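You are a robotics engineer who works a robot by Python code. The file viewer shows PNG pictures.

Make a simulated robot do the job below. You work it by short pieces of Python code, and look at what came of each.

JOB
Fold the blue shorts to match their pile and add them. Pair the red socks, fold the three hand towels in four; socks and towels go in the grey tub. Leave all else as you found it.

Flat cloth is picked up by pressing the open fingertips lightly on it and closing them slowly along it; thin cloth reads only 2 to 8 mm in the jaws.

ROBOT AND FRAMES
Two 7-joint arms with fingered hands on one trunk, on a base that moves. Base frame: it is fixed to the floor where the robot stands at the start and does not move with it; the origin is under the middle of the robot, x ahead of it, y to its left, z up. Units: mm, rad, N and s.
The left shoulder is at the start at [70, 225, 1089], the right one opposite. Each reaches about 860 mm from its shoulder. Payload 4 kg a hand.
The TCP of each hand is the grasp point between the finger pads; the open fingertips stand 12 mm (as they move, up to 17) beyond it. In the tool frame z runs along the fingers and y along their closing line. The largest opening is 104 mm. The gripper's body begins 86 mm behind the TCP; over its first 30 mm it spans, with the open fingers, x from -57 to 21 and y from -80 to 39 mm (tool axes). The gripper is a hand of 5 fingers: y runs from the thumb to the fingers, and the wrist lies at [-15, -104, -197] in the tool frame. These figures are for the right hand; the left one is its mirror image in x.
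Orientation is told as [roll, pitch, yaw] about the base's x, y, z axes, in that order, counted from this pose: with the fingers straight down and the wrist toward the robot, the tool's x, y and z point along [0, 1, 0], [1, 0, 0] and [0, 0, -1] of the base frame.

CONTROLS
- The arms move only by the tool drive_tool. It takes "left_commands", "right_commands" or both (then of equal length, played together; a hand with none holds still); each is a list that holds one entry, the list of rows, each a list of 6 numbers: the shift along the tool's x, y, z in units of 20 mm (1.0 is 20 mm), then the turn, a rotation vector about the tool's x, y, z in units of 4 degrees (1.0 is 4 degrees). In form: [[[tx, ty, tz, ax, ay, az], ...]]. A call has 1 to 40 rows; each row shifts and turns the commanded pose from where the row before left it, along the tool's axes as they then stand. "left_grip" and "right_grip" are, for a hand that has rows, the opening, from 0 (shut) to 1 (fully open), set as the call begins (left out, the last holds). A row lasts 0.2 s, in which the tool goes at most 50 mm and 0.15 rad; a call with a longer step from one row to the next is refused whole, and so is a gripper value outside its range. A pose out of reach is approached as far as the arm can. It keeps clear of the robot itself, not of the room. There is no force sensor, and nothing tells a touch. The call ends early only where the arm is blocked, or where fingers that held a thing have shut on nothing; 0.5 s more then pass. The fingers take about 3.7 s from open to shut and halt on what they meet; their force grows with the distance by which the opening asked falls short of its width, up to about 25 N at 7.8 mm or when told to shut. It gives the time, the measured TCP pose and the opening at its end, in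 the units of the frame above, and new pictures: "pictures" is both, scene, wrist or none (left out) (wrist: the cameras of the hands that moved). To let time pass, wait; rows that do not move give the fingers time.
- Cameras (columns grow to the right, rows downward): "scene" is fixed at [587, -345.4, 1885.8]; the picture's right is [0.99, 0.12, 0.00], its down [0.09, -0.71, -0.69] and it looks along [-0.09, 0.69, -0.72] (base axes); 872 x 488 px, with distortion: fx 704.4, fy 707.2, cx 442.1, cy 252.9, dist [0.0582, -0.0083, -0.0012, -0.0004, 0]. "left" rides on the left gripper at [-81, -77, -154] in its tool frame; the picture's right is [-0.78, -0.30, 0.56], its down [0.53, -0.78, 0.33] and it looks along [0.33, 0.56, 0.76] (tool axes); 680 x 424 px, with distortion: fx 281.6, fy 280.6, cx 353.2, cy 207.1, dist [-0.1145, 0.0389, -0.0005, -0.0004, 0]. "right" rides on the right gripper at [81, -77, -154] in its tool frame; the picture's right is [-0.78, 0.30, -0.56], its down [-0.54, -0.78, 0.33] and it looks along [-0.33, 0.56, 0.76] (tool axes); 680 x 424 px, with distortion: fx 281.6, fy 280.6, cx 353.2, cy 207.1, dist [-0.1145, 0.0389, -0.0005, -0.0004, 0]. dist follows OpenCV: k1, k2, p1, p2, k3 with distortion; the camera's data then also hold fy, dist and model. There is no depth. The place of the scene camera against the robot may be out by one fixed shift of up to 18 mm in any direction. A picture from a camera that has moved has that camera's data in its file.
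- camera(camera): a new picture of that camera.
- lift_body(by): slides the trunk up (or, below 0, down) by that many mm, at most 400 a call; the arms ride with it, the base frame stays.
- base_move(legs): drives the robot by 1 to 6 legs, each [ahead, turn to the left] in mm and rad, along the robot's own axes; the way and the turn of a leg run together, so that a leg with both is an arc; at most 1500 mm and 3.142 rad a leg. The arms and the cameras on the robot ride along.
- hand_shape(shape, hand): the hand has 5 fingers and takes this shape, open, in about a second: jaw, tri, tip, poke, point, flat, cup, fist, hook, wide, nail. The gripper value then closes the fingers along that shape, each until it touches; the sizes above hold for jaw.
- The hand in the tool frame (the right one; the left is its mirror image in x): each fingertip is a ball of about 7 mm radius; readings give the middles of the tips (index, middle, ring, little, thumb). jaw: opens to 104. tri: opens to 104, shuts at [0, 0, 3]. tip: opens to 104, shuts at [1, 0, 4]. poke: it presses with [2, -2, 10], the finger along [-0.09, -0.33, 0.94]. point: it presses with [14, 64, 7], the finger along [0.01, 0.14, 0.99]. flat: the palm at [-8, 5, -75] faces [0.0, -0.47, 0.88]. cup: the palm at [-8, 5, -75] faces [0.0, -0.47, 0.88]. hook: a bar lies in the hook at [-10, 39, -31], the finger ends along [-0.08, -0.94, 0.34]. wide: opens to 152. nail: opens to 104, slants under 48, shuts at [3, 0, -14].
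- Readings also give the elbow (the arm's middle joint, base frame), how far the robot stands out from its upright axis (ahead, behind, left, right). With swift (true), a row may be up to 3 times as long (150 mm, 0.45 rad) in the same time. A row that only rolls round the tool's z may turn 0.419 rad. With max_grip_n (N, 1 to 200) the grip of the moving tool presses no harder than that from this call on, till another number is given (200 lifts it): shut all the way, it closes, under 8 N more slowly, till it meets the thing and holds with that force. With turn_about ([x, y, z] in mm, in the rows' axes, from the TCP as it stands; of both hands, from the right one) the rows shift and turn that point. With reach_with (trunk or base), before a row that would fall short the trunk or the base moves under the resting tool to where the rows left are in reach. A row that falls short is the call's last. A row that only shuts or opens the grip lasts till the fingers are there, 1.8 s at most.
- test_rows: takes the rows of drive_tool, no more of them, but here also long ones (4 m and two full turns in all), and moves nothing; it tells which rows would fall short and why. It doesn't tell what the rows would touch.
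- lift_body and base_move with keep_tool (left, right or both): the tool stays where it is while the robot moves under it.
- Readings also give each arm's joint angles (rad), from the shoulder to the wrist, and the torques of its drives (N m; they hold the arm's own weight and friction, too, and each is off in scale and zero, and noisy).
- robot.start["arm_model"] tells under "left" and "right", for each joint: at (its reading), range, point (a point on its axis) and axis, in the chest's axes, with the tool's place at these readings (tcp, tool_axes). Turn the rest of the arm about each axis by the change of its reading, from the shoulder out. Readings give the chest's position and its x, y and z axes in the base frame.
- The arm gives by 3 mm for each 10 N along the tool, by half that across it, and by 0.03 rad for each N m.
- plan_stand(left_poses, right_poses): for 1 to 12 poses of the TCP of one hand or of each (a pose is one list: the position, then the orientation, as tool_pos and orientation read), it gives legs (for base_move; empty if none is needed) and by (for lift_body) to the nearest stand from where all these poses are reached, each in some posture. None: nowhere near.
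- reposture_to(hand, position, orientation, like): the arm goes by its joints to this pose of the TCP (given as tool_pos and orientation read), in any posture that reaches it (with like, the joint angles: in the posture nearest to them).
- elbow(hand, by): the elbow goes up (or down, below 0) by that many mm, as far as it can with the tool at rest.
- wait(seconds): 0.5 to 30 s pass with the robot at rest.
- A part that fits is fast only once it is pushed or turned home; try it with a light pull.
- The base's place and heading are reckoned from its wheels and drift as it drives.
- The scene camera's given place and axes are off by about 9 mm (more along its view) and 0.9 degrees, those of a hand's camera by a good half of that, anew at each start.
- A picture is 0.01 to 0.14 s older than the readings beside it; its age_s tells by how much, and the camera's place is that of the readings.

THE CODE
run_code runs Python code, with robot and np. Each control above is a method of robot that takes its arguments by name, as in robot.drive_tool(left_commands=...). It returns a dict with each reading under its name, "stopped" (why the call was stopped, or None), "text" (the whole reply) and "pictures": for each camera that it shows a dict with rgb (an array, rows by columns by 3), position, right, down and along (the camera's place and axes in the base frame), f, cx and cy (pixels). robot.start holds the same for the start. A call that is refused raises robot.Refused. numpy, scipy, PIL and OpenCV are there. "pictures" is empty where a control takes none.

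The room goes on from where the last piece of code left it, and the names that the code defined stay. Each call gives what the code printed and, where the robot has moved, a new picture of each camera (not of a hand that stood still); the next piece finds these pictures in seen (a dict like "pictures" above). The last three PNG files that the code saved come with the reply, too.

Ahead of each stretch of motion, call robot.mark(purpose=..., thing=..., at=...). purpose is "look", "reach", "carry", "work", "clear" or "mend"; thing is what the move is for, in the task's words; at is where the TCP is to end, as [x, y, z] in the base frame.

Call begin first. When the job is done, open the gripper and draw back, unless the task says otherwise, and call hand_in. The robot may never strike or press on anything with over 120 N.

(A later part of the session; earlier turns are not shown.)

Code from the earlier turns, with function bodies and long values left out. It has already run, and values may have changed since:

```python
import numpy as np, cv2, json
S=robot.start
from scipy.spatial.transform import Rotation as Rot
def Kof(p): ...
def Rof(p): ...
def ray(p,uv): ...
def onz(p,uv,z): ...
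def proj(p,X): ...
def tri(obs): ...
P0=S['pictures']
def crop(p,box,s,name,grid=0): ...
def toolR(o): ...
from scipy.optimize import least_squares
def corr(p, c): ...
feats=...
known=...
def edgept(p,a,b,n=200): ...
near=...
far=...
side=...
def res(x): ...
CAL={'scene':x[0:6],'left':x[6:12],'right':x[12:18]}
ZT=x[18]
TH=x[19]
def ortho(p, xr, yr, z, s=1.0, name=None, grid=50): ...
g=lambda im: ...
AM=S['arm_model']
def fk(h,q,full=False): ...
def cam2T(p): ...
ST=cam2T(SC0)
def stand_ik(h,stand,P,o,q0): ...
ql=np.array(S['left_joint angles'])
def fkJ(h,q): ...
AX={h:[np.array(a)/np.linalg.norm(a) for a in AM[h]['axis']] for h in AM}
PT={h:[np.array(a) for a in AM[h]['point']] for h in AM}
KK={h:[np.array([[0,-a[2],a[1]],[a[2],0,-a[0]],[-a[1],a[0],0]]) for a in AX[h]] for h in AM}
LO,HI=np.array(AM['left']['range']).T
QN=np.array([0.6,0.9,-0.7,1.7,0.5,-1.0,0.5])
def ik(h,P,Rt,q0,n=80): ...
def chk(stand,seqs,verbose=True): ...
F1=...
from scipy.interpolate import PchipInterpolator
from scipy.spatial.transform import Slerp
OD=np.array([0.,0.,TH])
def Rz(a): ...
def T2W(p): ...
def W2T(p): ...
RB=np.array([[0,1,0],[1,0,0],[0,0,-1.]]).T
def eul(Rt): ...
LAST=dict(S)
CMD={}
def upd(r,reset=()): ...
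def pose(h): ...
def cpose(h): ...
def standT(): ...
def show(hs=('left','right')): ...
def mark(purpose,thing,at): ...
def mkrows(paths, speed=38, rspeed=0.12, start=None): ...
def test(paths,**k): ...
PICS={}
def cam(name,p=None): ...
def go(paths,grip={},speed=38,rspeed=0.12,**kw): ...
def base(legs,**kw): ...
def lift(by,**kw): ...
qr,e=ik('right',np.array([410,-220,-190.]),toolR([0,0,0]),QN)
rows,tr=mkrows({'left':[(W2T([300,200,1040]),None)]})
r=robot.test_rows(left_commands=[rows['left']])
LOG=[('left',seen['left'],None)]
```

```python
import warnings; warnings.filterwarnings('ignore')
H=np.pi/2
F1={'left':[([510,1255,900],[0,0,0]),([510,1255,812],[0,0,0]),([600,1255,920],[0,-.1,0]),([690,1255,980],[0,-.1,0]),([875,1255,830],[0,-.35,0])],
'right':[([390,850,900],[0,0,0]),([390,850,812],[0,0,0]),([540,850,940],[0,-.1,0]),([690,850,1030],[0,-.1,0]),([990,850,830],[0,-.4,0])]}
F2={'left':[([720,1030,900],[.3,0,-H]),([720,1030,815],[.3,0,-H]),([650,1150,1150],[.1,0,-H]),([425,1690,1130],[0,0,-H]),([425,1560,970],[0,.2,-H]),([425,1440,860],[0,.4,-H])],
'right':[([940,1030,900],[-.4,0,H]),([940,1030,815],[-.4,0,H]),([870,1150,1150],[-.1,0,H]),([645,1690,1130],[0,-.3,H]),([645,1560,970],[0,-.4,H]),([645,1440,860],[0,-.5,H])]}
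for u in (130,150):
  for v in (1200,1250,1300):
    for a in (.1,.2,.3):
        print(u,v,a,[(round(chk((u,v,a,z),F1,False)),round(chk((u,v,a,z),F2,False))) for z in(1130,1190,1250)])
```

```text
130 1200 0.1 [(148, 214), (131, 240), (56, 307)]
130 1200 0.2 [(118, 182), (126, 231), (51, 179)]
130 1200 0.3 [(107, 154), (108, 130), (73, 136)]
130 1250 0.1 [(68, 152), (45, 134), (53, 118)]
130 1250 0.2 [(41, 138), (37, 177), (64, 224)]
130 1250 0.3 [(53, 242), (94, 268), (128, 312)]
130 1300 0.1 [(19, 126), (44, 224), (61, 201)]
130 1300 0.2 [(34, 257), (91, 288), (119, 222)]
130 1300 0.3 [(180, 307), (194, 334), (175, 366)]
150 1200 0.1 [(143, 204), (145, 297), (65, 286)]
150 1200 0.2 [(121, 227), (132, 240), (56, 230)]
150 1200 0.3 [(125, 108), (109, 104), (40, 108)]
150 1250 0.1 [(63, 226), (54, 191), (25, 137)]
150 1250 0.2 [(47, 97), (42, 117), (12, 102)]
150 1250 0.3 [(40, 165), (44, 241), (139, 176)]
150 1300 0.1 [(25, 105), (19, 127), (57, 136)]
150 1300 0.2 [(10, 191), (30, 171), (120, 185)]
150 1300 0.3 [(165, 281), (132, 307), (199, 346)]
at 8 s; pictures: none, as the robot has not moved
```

```python
chk((150,1250,.2,1250),F1); print(); chk((150,1250,.2,1190),F2)
```

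```text
left [510, 1255, 900] [0, 0, 0] [ 0.12 -0.06 -0.98  2.11 -0.38 -1.73  0.64] 0.0 elbow z 925
left [510, 1255, 812] [0, 0, 0] [ 0.37  0.19 -1.3   1.93 -0.17 -1.57  1.12] 0.0 elbow z 947
left [600, 1255, 920] [0, -0.1, 0] [ 1.15  0.17 -1.66  1.93  0.38 -1.58  1.57] 0.0 elbow z 1113
left [690, 1255, 980] [0, -0.1, 0] [ 1.22  0.12 -1.45  1.69  0.51 -1.49  1.32] 0.0 elbow z 1139
left [875, 1255, 830] [0, -0.35, 0] [ 1.05 -0.35 -1.53  0.36  0.11 -0.54  1.34] 0.0 elbow z 1100
right [390, 850, 900] [0, 0, 0] [ 0.7   2.2  -2.07  2.44 -0.9  -0.48  2.31] 0.0 elbow z 1382
right [390, 850, 812] [0, 0, 0] [ 0.33  1.78 -1.92  2.23 -0.98 -0.83  2.51] 0.0 elbow z 1297
right [540, 850, 940] [0, -0.1, 0] [ 0.9   2.07 -1.69  2.34  0.13 -0.42  1.53] 0.0 elbow z 1336
right [690, 850, 1030] [0, -0.1, 0] [ 0.69  1.83 -0.96  2.04  1.1  -0.64  0.8 ] 0.0 elbow z 1309
right [990, 850, 830] [0, -0.4, 0] [ 0.99  0.51 -0.24  0.12  1.59 -0.29 -1.21] 11.5 elbow z 1108

left [720, 1030, 900] [0.3, 0, -1.5707963267948966] [ 1.34 -0.35 -1.57  0.71  1.56 -0.8  -0.79] 76.5 elbow z 1122
left [720, 1030, 815] [0.3, 0, -1.5707963267948966] [ 1.16 -0.35 -1.57  0.56  1.51 -0.71 -0.95] 117.2 elbow z 1069
left [650, 1150, 1150] [0.1, 0, -1.5707963267948966] [ 1.69 -0.08 -1.21  1.22  1.76 -1.32 -0.47] 0.0 elbow z 1235
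left [425, 1690, 1130] [0, 0, -1.5707963267948966] [ 1.97  1.48 -1.57  1.79  2.36 -1.79 -1.23] 0.0 elbow z 1209
left [425, 1560, 970] [0, 0.2, -1.5707963267948966] [ 0.91  1.31 -0.87  2.29  1.83 -1.42 -0.85] 0.0 elbow z 1139
left [425, 1440, 860] [0, 0.4, -1.5707963267948966] [ 1.05  0.83 -1.44  2.34  1.21 -1.39 -0.3 ] 0.0 elbow z 1074
right [940, 1030, 900] [-0.4, 0, 1.5707963267948966] [ 1.19  0.49 -0.46  0.44  1.3  -1.31 -1.85] 0.0 elbow z 1096
right [940, 1030, 815] [-0.4, 0, 1.5707963267948966] [ 1.19  0.39 -0.35  0.12  1.25 -1.15 -2.12] 7.8 elbow z 1094
right [870, 1150, 1150] [-0.1, 0, 1.5707963267948966] [ 1.73  0.47 -1.21  0.61  1.87 -1.6  -1.17] 0.0 elbow z 1244
right [645, 1690, 1130] [0, -0.3, 1.5707963267948966] [ 1.76 -0.35 -1.55  0.49  2.17 -0.84 -0.58] 69.6 elbow z 1248
right [645, 1560, 970] [0, -0.4, 1.5707963267948966] [ 1.06  0.04 -1.06  1.32  1.3  -0.86 -0.41] 0.0 elbow z 1037
right [645, 1440, 860] [0, -0.5, 1.5707963267948966] [ 0.71  0.34 -0.95  1.51  1.48 -0.75 -0.81] 0.0 elbow z 958
at 8 s; pictures: none, as the robot has not moved
```

```python
F1={'left':[([510,1255,890],[0,0,0]),([510,1255,812],[0,0,0]),([600,1255,900],[0,-.1,0]),([690,1255,980],[0,-.1,0])],
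'right':[([390,850,880],[0,0,0]),([390,850,812],[0,0,0]),([540,850,920],[0,-.1,0]),([690,850,1030],[0,-.1,0])]}
F1b={'left':[([690,1255,980],[0,-.1,0]),([875,1255,830],[0,-.25,0])],'right':[([690,850,1030],[0,-.1,0]),([990,850,830],[0,-.25,0])]}
F2a={'left':[([720,1030,815],[.2,0,-1.3])],'right':[([940,1030,815],[-.3,0,1.3])]}
F2b={'left':[([425,1690,1130],[0,0,-1.2]),([425,1560,970],[0,.1,-1.2]),([425,1440,860],[0,.3,-1.2])],
'right':[([645,1690,1130],[0,-.5,H]),([645,1560,970],[0,-.5,H]),([645,1440,860],[0,-.5,H])]}
for v in (1100,1150,1200):
    print(v,'pick1',[[round(chk((150,v,a,z),F1,False)) for z in(1250,1320)] for a in(.1,.2,.3)],'place1',[[round(chk((150,v,a,z),F1b,False)) for z in(1150,1200)] for a in(.1,.2,.3)],'pick2',[[round(chk((150,v,a,z),F2a,False)) for z in(1100,1150)] for a in(0,.1,.2,.3)])
    print('   lay',[[round(chk((150,v,a,z),F2b,False)) for z in(1150,1220)] for a in(.4,.55,.7,.85)])
```

```text
1100 pick1 [[126, 0], [124, 1], [113, 0]] place1 [[0, 0], [0, 0], [0, 0]] pick2 [[13, 20], [0, 3], [0, 0], [0, 0]]
   lay [[197, 184], [47, 42], [0, 0], [12, 0]]
1150 pick1 [[90, 0], [84, 0], [70, 0]] place1 [[0, 0], [0, 0], [0, 0]] pick2 [[11, 17], [0, 2], [0, 0], [0, 0]]
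   lay [[77, 57], [0, 0], [0, 0], [0, 0]]
1200 pick1 [[37, 0], [29, 0], [15, 0]] place1 [[0, 7], [0, 0], [0, 0]] pick2 [[11, 18], [0, 2], [0, 0], [71, 88]]
   lay [[0, 0], [0, 0], [0, 0], [0, 0]]
at 8 s; pictures: none, as the robot has not moved
```

```python
def go(paths,grip={},speed=38,rspeed=0.12,pre=True,**kw):
    rows,tr=mkrows(paths,speed,rspeed); N=len(next(iter(rows.values())))
    for i in range(0,N,40):
        a={h+'_commands':[r[i:i+40]] for h,r in rows.items()}
        if pre:
            t=robot.test_rows(**a)['text']
            if 'every row is in reach' not in t: print('N',N,t); raise RuntimeError('would fall short; not moved')
        if i==0: a.update({h+'_grip':float(np.clip(g/104.,0,1)) for h,g in grip.items()})
        r=upd(robot.drive_tool(**a,**kw))
        for h in rows: j=min(N,i+40); CMD[h]=(tr[h][0][j],tr[h][1][j])
        if r['stopped'] or 'short' in r['text']:
            print(r['text']); upd(r,tuple(rows)); raise RuntimeError('stopped: %s'%r['stopped'])
    return r
mark('reach','blue shorts',[510,1255,1100])
go({'left':[(W2T([440,330,1070]),[0,0,-TH]),(W2T([460,180,1030]),None)]})
lift(60)
base([[0,1.645],[945,0],[200,-0.8]])
show(); print(LAST['stands out'])
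```

```text
left at [ 200.9 1608.  1089.6] [-0.    0.01  0.83] cmd [ 200.9 1608.  1089.6] open 49.2 q [ 0.93  0.89 -0.93  2.34  0.74 -1.68  1.14] elbow [-153. 1651. 1186.]
right at [ 464.9 1303.8 1119.8] [0.   0.01 0.84] cmd [ 464.9 1303.8 1119.8] open 103.7 q [ 1.13  1.17 -1.04  2.51  0.95 -1.57  1.23] elbow [ 549.  948. 1256.]
stand [  25.4  1144.88    0.83 1308.8 ] t 23.2 stopped None
[530.0, 270.0, 550.0, 590.0]
at 23 s; pictures: scene, right, left
```

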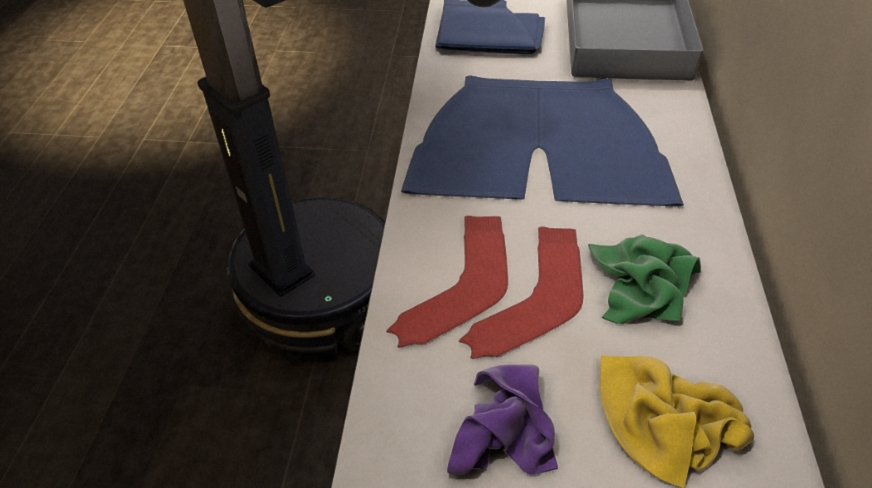

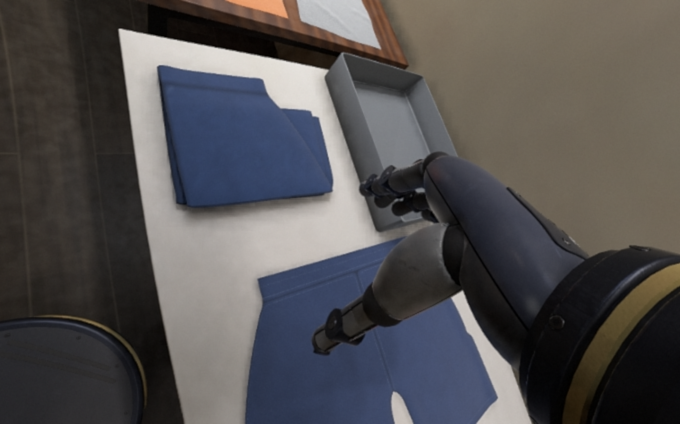

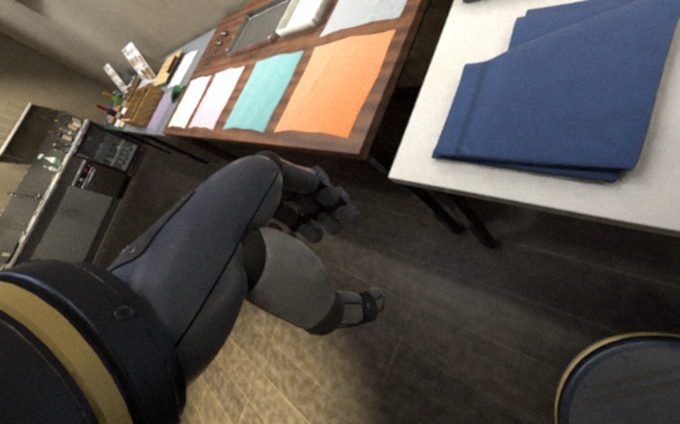

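```python
RAW={}
def snap(tag,hs=('left','right','scene')):
    out={}
    for h in hs:
        p=robot.camera(camera=h)['pictures'][h]; RAW[(tag,h)]=p; out[h]=cam(h,p)
    PICS[tag]=out; return out
c=snap('pile')
a=ortho(c['right'],(300,1150),(750,1850),ZT+4,1.3,'a.png',50)
crop(c['left'],(400,0,680,220),5,'b.png',20)
crop(c['right'],(110,20,400,310),4,'c.png',20)
```

```text
at 23 s; pictures: a.png, b.png, c.png
```

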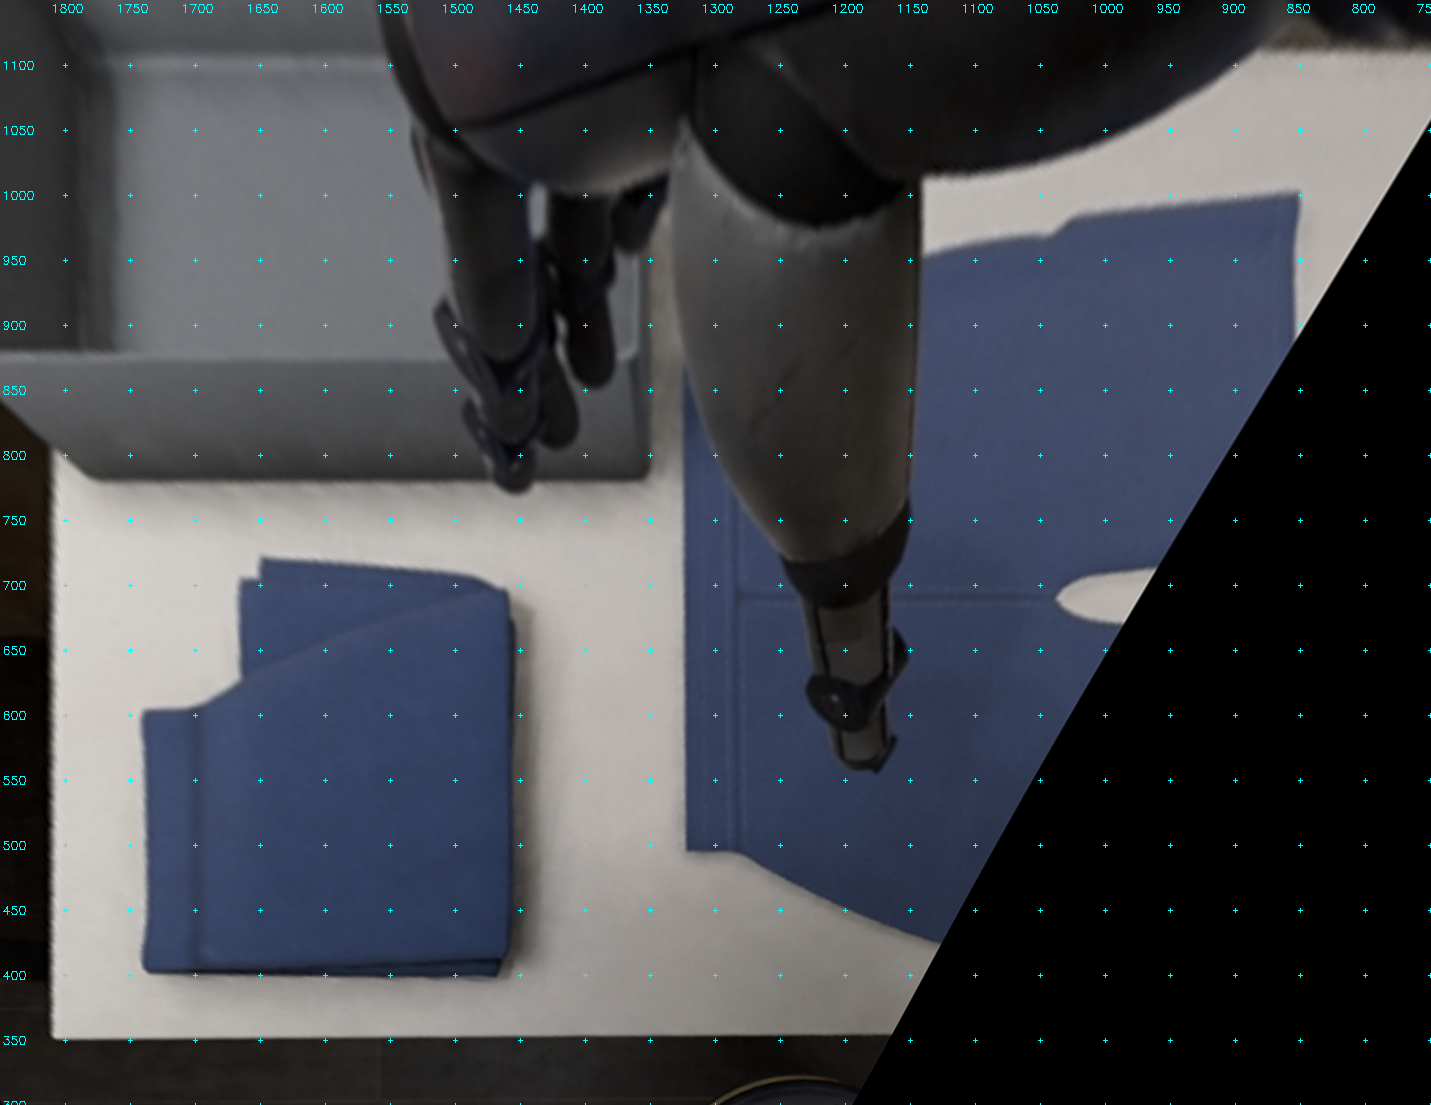

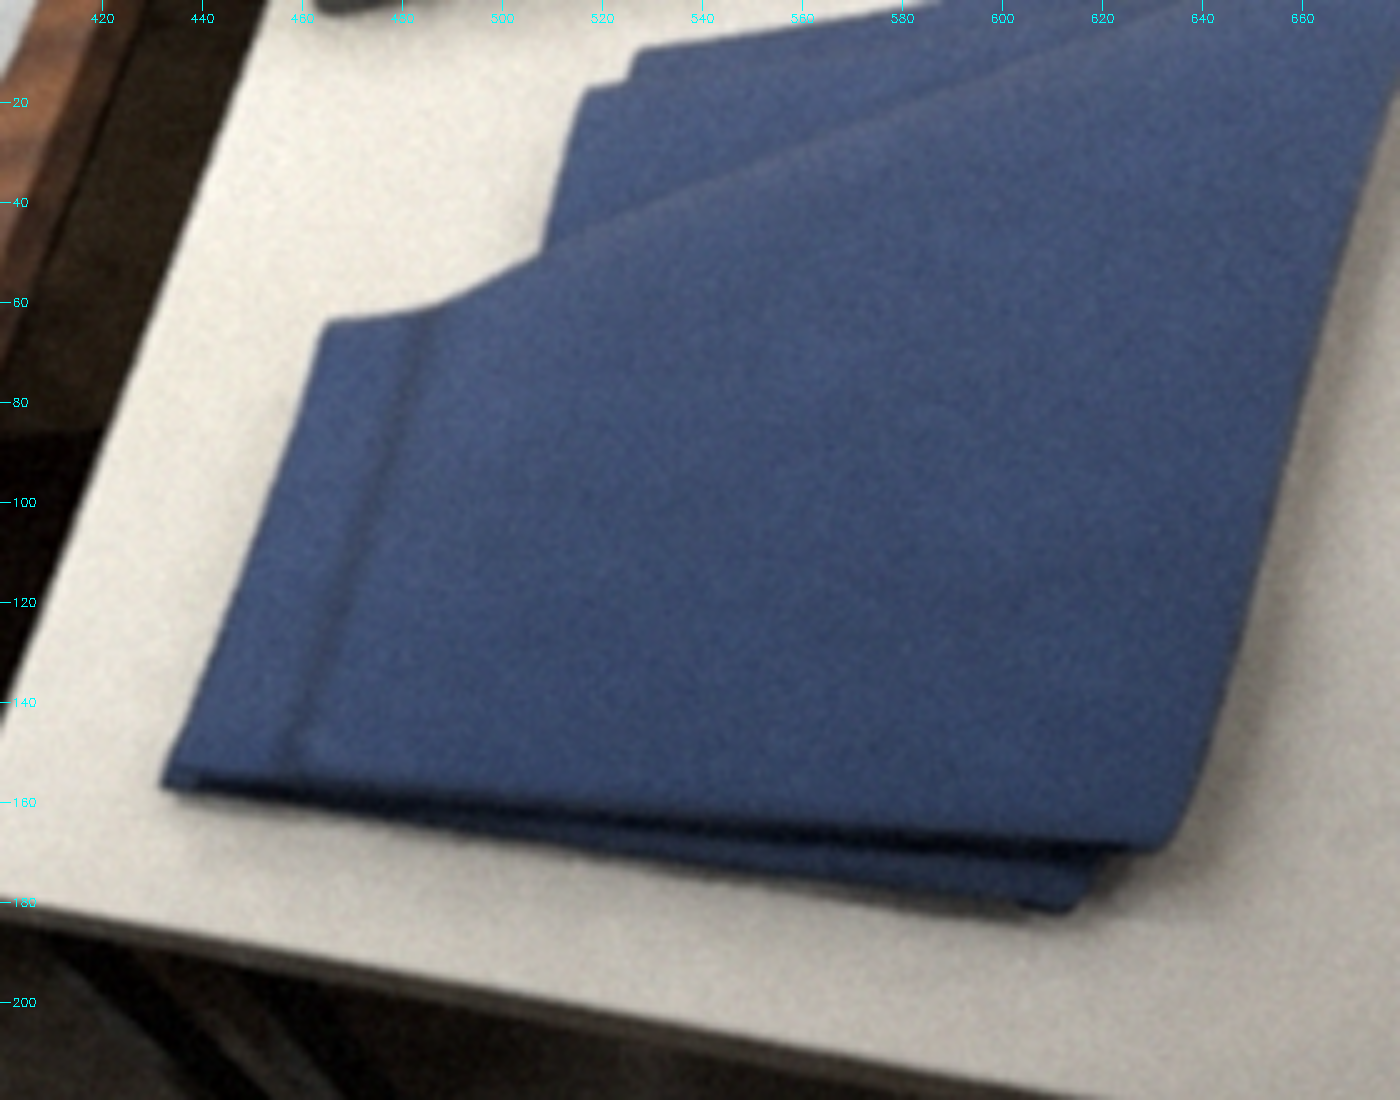

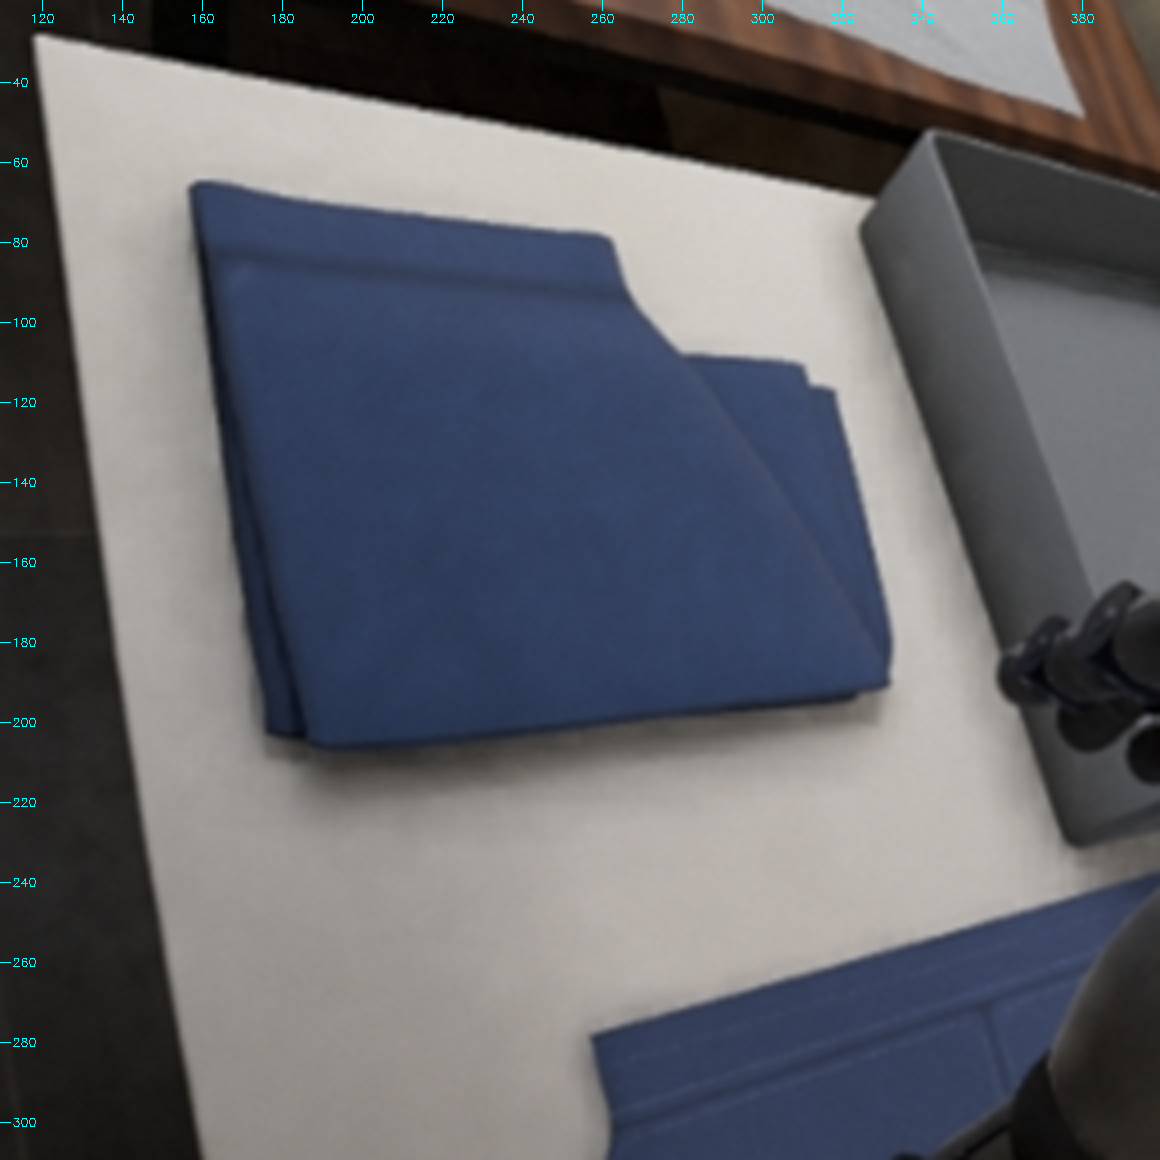

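```python
base([[152,-0.63]])
show()
c=snap('s1')
crop(c['right'],(0,0,680,424),2.2,'a.png',20)
crop(c['left'],(0,0,680,424),2.2,'b.png',20)
```

```text
left at [ 569.1 1483.3 1090.3] [-0.    0.    0.19] cmd [ 569.1 1483.3 1090.3] open 49.2 q [ 0.93  0.89 -0.93  2.34  0.74 -1.68  1.14] elbow [ 313. 1730. 1186.]
right at [ 596.6 1081.3 1120.7] [0.   0.   0.19] cmd [ 596.6 1081.3 1120.7] open 103.7 q [ 1.13  1.17 -1.04  2.51  0.95 -1.57  1.23] elbow [ 452.  746. 1256.]
stand [ 152.62 1216.46    0.19 1308.8 ] t 25.5 stopped None
at 25 s; pictures: scene, right, left, a.png, b.png
```

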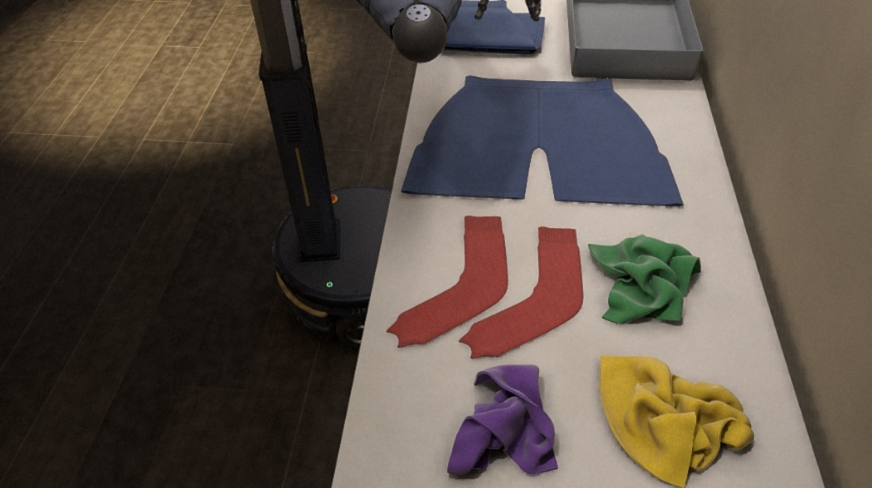

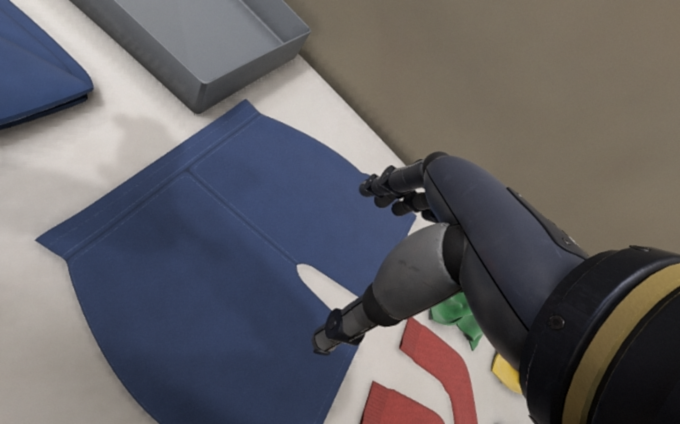

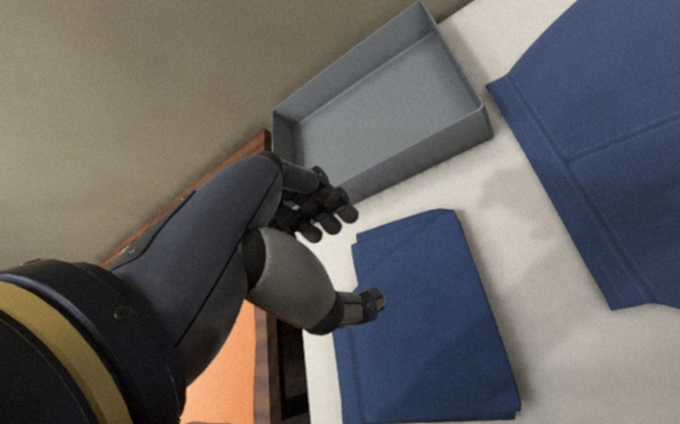

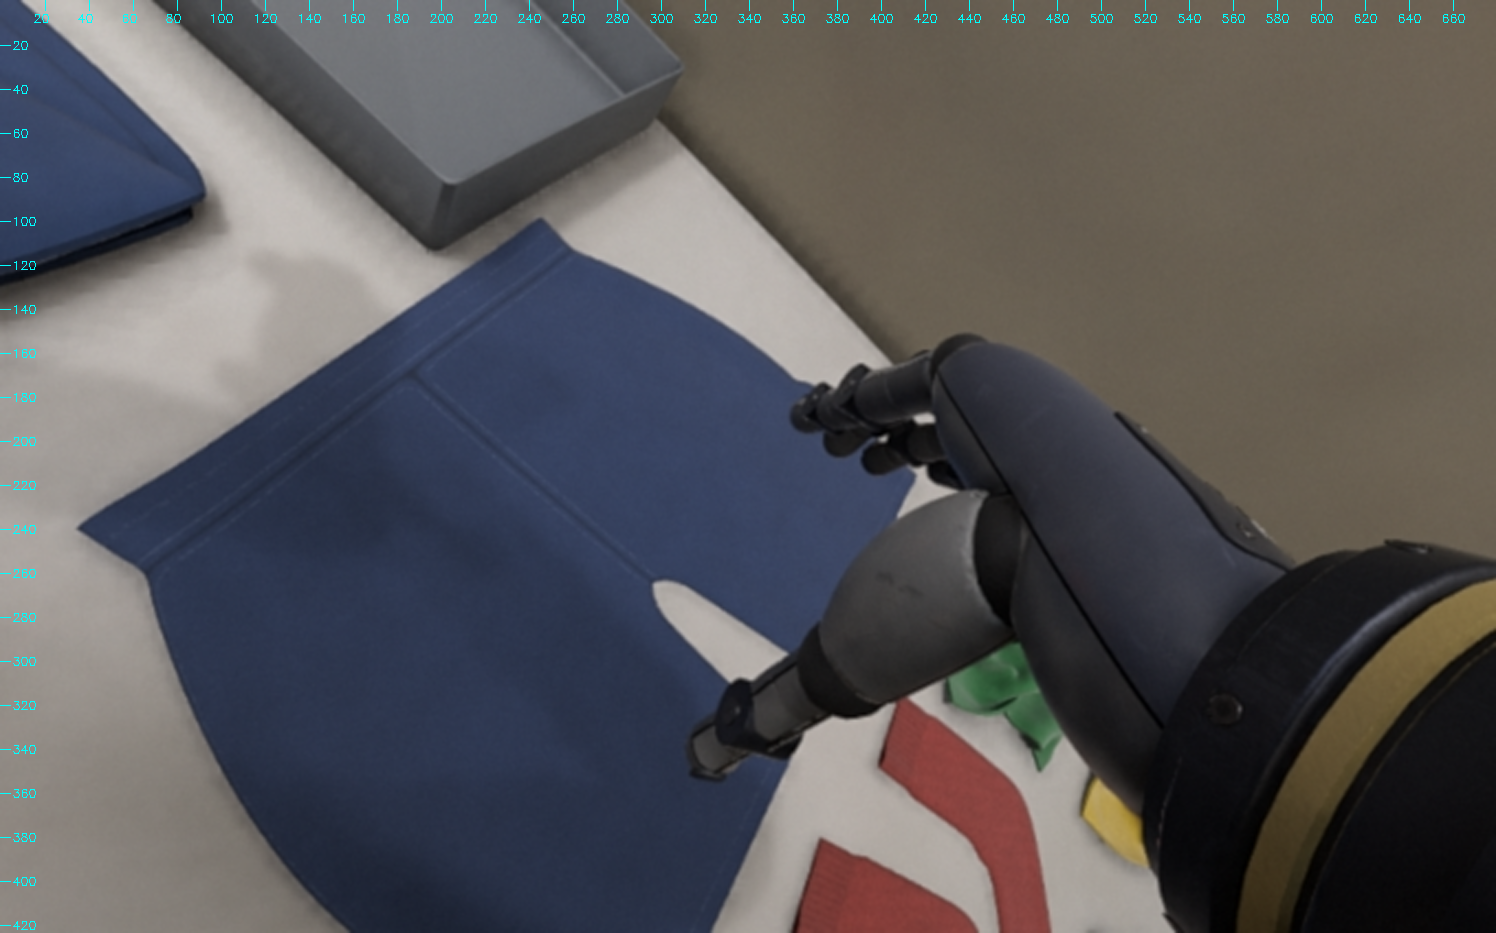

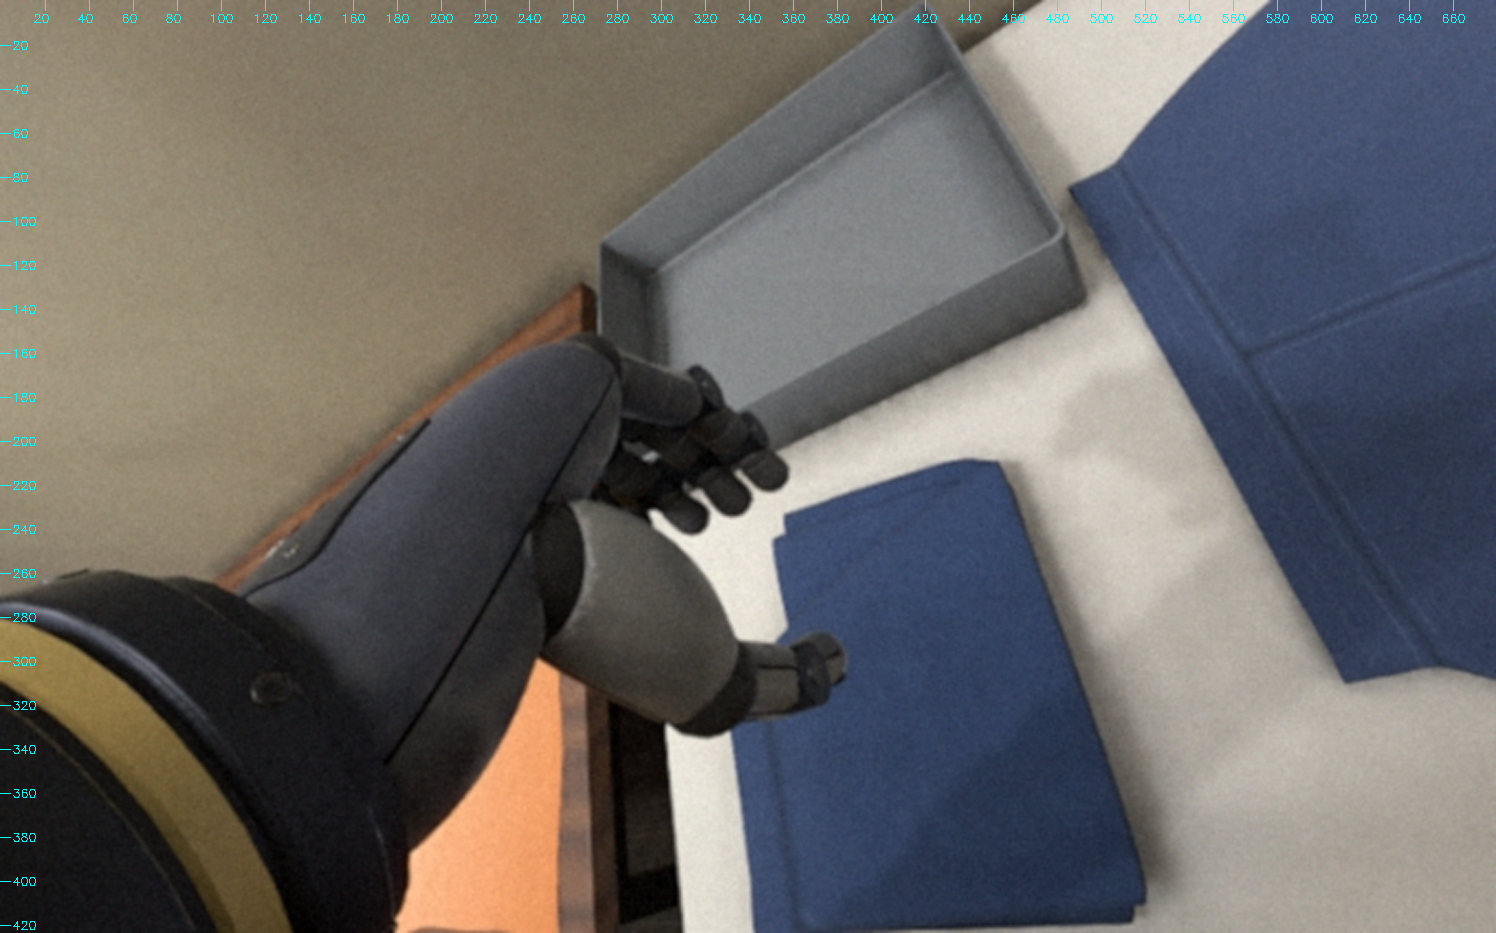

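```python
for h in('scene','left','right'): RAW[('s0',h)]=P0[h]
RAW[('s0b','left')]=LOG[0][1]
STAND={'s0':None,'s0b':None,'pile':'p','s1':'1'}
K={'s':'scene','l':'left','r':'right'}
FE=[(h,{('s0',K[k]):uv for k,uv in ob.items()}) for h,ob in feats]
def addo(i,key,uv): FE[i][1][key]=uv
addo(8,('s1','right'),(491,371))
sS=('s0','scene');pR=('pile','right');pL=('pile','left');R1=('s1','right');L1=('s1','left')
FE+=[(None,{sS:(466,76),pR:(257.5,278.5),R1:(35,239.5),L1:(611.5,309.5)}),(None,{sS:(611,78.5),R1:(245,98.5),L1:(485.5,84.5)}),
(5,{sS:(538.5,88),pR:(356,270.5),R1:(187,170),L1:(566,161)}),(4,{sS:(538.5,147.3),pR:(394,391),R1:(297,264)}),(None,{sS:(683,204),pR:(497,398),R1:(415.5,216.5)}),
(3,{sS:(538,226.5),R1:(399,346)}),(3,{sS:(575,228.5),R1:(410,317)}),(3,{sS:(500,216),R1:(372.5,381)}),(None,{sS:(602,316.5),R1:(473,349.5)}),
(None,{sS:(576.5,47.5),R1:(204,83),L1:(482,105)}),(None,{sS:(702,50),R1:(309.5,29.5),L1:(418,2)}),(0,{pR:(118,28),pL:(388.5,177)}),
(None,{pR:(157.5,66),pL:(432,154)}),(None,{pR:(262,78.5),pL:(465,64)}),(None,{pR:(310.5,110.5),pL:(517,17.5),L1:(351,244.5),sS:(538.5,14)}),(None,{pR:(318,117),pL:(527,9.5),L1:(356,233.5),sS:(544.5,17.5)}),
(None,{pR:(187,205.5),pL:(632,169),L1:(520,410)}),(None,{pR:(332,190),R1:(92.5,87),L1:(453,209.5)})]
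KN=[(('s0',K[k]),X,uv) for k,X,uv in known]
def tipsw(h): return np.array(LAST[h+'_fingertips'])@toolR(LAST[h+'_orientation']).T+LAST[h+'_tool_pos']
crop(c['scene'],(450,0,560,40),12,'a.png',5); print(proj(corr(RAW[('s1','scene')],CAL['scene']),tipsw('right')))
ED=[(('s0',K[k]),uv,0) for k,uv in near]+[(('s0',K[k]),uv,1) for k,uv in far]+[(('s0',K[k]),uv,2) for k,uv in side]
ED+=[(pR,edgept(RAW[pR],(x-8,y),(x+8,y)),0) for x,y in[(122,60),(138,180),(160,310),(180,410)]]+[(pL,edgept(RAW[pL],(x,y-6),(x,y+2)),0) for x,y in[(420,183),(520,200),(660,227)]]
def camT(key,cal,od):
    q=corr(RAW[key],cal[key[1]]); o=od[STAND[key[0]]] if key[1]!='scene' else od[None]
    Rm=Rz(o[2]).T; q['position']=Rm@(q['position']-[o[0],o[1],0])
    for k in('right','down','along'): q[k]=Rm@q[k]
    return q
def pj(p,X):
    c=Rof(p)@(X-p['position']); a=c[0]/c[2];b=c[1]/c[2];r2=a*a+b*b;k1,k2,p1,p2,k3=p['dist'];f=1+k1*r2+k2*r2*r2
    return np.array([(a*f+2*p1*a*b+p2*(r2+2*a*a))*p['f']+p['cx'],(b*f+p1*(r2+2*b*b)+2*p2*a*b)*p['fy']+p['cy']])
def bundle(ztprior=None):
    ids=sorted({s for s in STAND.values() if s}); n0=23+3*len(ids)
    def un(x):
        cal={'scene':x[0:6],'left':x[6:12],'right':x[12:18]}; od={None:np.array([0,0,x[19]])}
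        for i,s in enumerate(ids): od[s]=x[23+3*i:26+3*i]
        return cal,od
    def res(x):
        cal,od=un(x); zt=x[18]; C={k:camT(k,cal,od) for k in RAW if k[0] in STAND}
        r=list(x[0:3]/[9,9,12])+list(x[3:6]/0.01)+list(x[6:9]/3)+list(x[9:12]/0.006)+list(x[12:15]/3)+list(x[15:18]/0.006)
        if ztprior: r.append((zt-ztprior[0])/ztprior[1])
        for s in ids: r+=list((od[s]-od[None])/[40,30,0.03])
        for i,(h,ob) in enumerate(FE):
            X=x[n0+3*i:n0+3+3*i]
            if h is not None: r.append((X[2]-zt-h)/1.5)
            for k,uv in ob.items(): r+=list((pj(C[k],X)-uv)/0.8)
        for k,X,uv in KN:
            o=od[STAND[k[0]]]; r+=list((pj(C[k],Rz(o[2]).T@(X-[o[0],o[1],0]))-uv)/(1.5 if k[1]=='scene' else 2.5))
        for k,uv,j in ED: r.append((onz(C[k],uv,zt)[[0,0,1][j]]-x[20+j])/[2,4,2][j])
        return np.array(r)
    x0=np.r_[CAL['scene'],CAL['left'],CAL['right'],ZT,TH,349,1127,94,np.tile([0,20,TH],len(ids))]; cal,od=un(x0)
    x0=np.r_[x0,np.concatenate([tri([(camT(k,cal,od),uv) for k,uv in ob.items()])[0] for h,ob in FE])]
    o=least_squares(res,x0,x_scale='jac',loss='soft_l1',max_nfev=40); x=o.x; sd=np.sqrt(np.diag(np.linalg.inv(o.jac.T@o.jac)))
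    with np.printoptions(precision=3): print(x[:n0]); print(sd[:n0]); print('rms',np.sqrt(np.mean(res(x)**2)),np.abs(res(x)).max())
    return un(x)+(x[18],x[n0:].reshape(-1,3))
cal,od,zt,XF=bundle(); print(XF.round(1))
```

```text
[[535.74   6.06]
 [537.41  10.57]
 [539.41  12.51]
 [540.73   7.51]
 [483.28  10.35]]
[  11.55    11.415   -5.899    0.007    0.012   -0.005    1.303    1.379
   -0.179    0.01     0.004   -0.013   -1.977    1.233   -7.894    0.
   -0.015   -0.002  796.355    0.044  347.949 1129.749   93.796    9.868
   11.132    0.048   10.279    8.723    0.05 ]
[7.005 4.402 6.257 0.003 0.005 0.004 1.03  1.227 1.641 0.004 0.002 0.003
 1.256 1.112 1.649 0.003 0.003 0.003 2.66  0.004 1.675 5.406 2.492 4.407
 6.387 0.004 5.916 6.806 0.004]
rms 0.53995754234585 2.63126079834289
[[ 392.7  429.9  799.3]
 [ 419.5  395.1  799.1]
 [ 414.2  474.2  799.8]
 [ 468.8  406.8  799.6]
 [ 533.5  418.2  799.4]
 [ 559.4  380.4  798.7]
 [ 558.8  460.8  799.5]
 [ 607.6  388.9  799.5]
 [ 797.8  404.   800.5]
 [ 788.6  678.1  814.4]
 [1008.3  830.9  799.1]
 [ 568.2  323.   800. ]
 [ 490.8 1310.2  805.2]
 [ 882.6 1310.1  811.2]
 [ 690.1 1268.7  801.5]
 [ 690.5 1019.2  800. ]
 [1005.3  827.6  802.5]
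 [ 688.9  737.3  800.1]
 [ 764.2  735.4  799.9]
 [ 602.   765.9  799.3]
 [ 808.2  497.5  799.3]
 [ 785.  1339.5  884.4]
 [1109.3 1342.7  883.2]
 [ 348.6 1801.1  796.5]
 [ 399.4 1717.1  811.3]
 [ 588.8 1708.9  822.6]
 [ 691.2 1640.7  817.2]
 [ 710.1 1628.1  813.5]
 [ 405.9 1443.1  825.6]
 [ 679.2 1442.1  822.8]]
at 25 s; pictures: a.png
```

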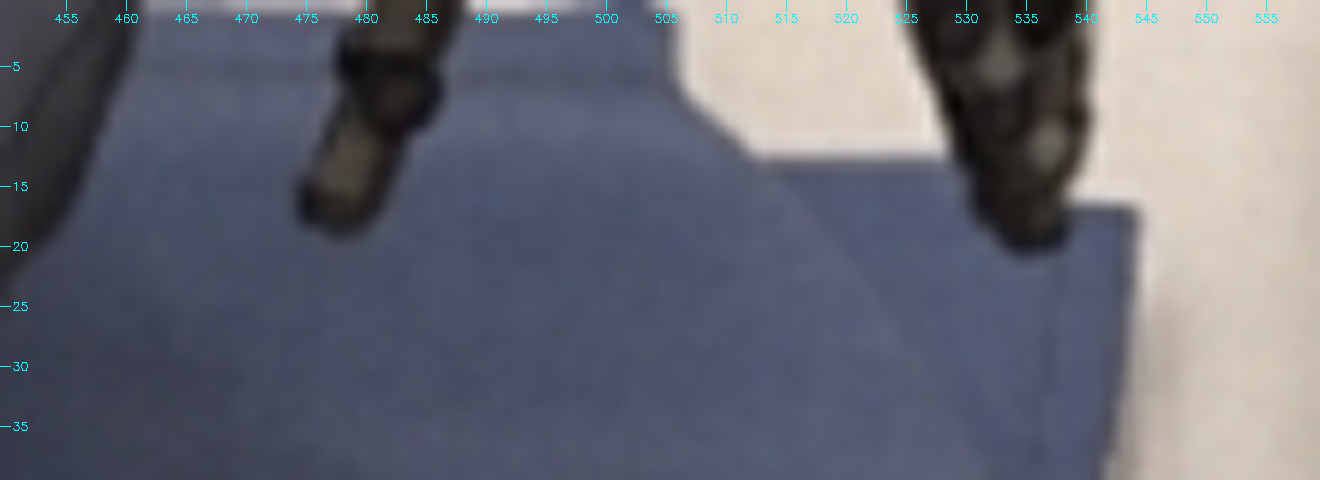

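```python
tw=tipsw('right'); KN+=[(('s1','scene'),tw[4],(477.5,16)),(('s1','scene'),tw[2],(535,17.5))]
cal,od,zt,XF=bundle(); print(XF[12:].round(1))
def adopt(sid):
    global CAL,OD,ZT,TH,ST
    CAL=cal; OD=od[sid].copy(); ZT=zt; TH=od[None][2]; ST=camT(('s0','scene'),cal,od)
adopt('1'); show()
ortho(cam('scene'),(300,1150),(700,1400),ZT+5,1.6,'a.png',50)
ortho(cam('right'),(300,1150),(700,1400),ZT+5,1.6,'b.png',50);
```

```text
[  10.604   10.24    -5.429    0.007    0.012   -0.005    1.214    1.278
   -0.735    0.009    0.004   -0.013   -2.076    1.228   -8.49    -0.
   -0.015   -0.003  797.876    0.044  347.66  1128.335   94.365    9.111
   14.389    0.047    8.86    12.113    0.049]
[6.022 4.212 6.134 0.003 0.005 0.004 1.035 1.225 1.591 0.004 0.002 0.003
 1.277 1.13  1.55  0.003 0.003 0.003 2.361 0.004 1.604 5.303 2.344 4.299
 5.885 0.004 5.767 6.261 0.004]
rms 0.5424000274952054 2.8299982895204416
[[ 490.3 1307.4  806.9]
 [ 881.2 1307.5  813. ]
 [ 689.1 1266.1  803.1]
 [ 689.6 1017.2  801.5]
 [1003.7  826.3  804.2]
 [ 688.   736.2  801.7]
 [ 763.1  734.2  801.5]
 [ 601.3  764.7  800.9]
 [ 807.2  497.   800.9]
 [ 783.7 1336.8  886.1]
 [1107.5 1340.1  884.9]
 [ 348.2 1797.3  798. ]
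 [ 398.8 1713.2  813.2]
 [ 587.9 1705.2  824.4]
 [ 690.1 1637.2  819. ]
 [ 709.  1624.6  815.2]
 [ 405.5 1439.9  827.1]
 [ 678.1 1439.   824.6]]
left at [ 559.7 1469.2 1090.3] [-0.    0.    0.19] cmd [ 559.7 1469.2 1090.3] open 49.2 q [ 0.93  0.89 -0.93  2.34  0.74 -1.68  1.14] elbow [ 304. 1716. 1186.]
right at [ 587.1 1067.2 1120.7] [0.   0.   0.19] cmd [ 587.1 1067.2 1120.7] open 103.7 q [ 1.13  1.17 -1.04  2.51  0.95 -1.57  1.23] elbow [ 442.  731. 1256.]
stand [ 143.16 1202.48    0.19 1308.8 ] t 25.5 stopped None
at 25 s; pictures: a.png, b.png
```

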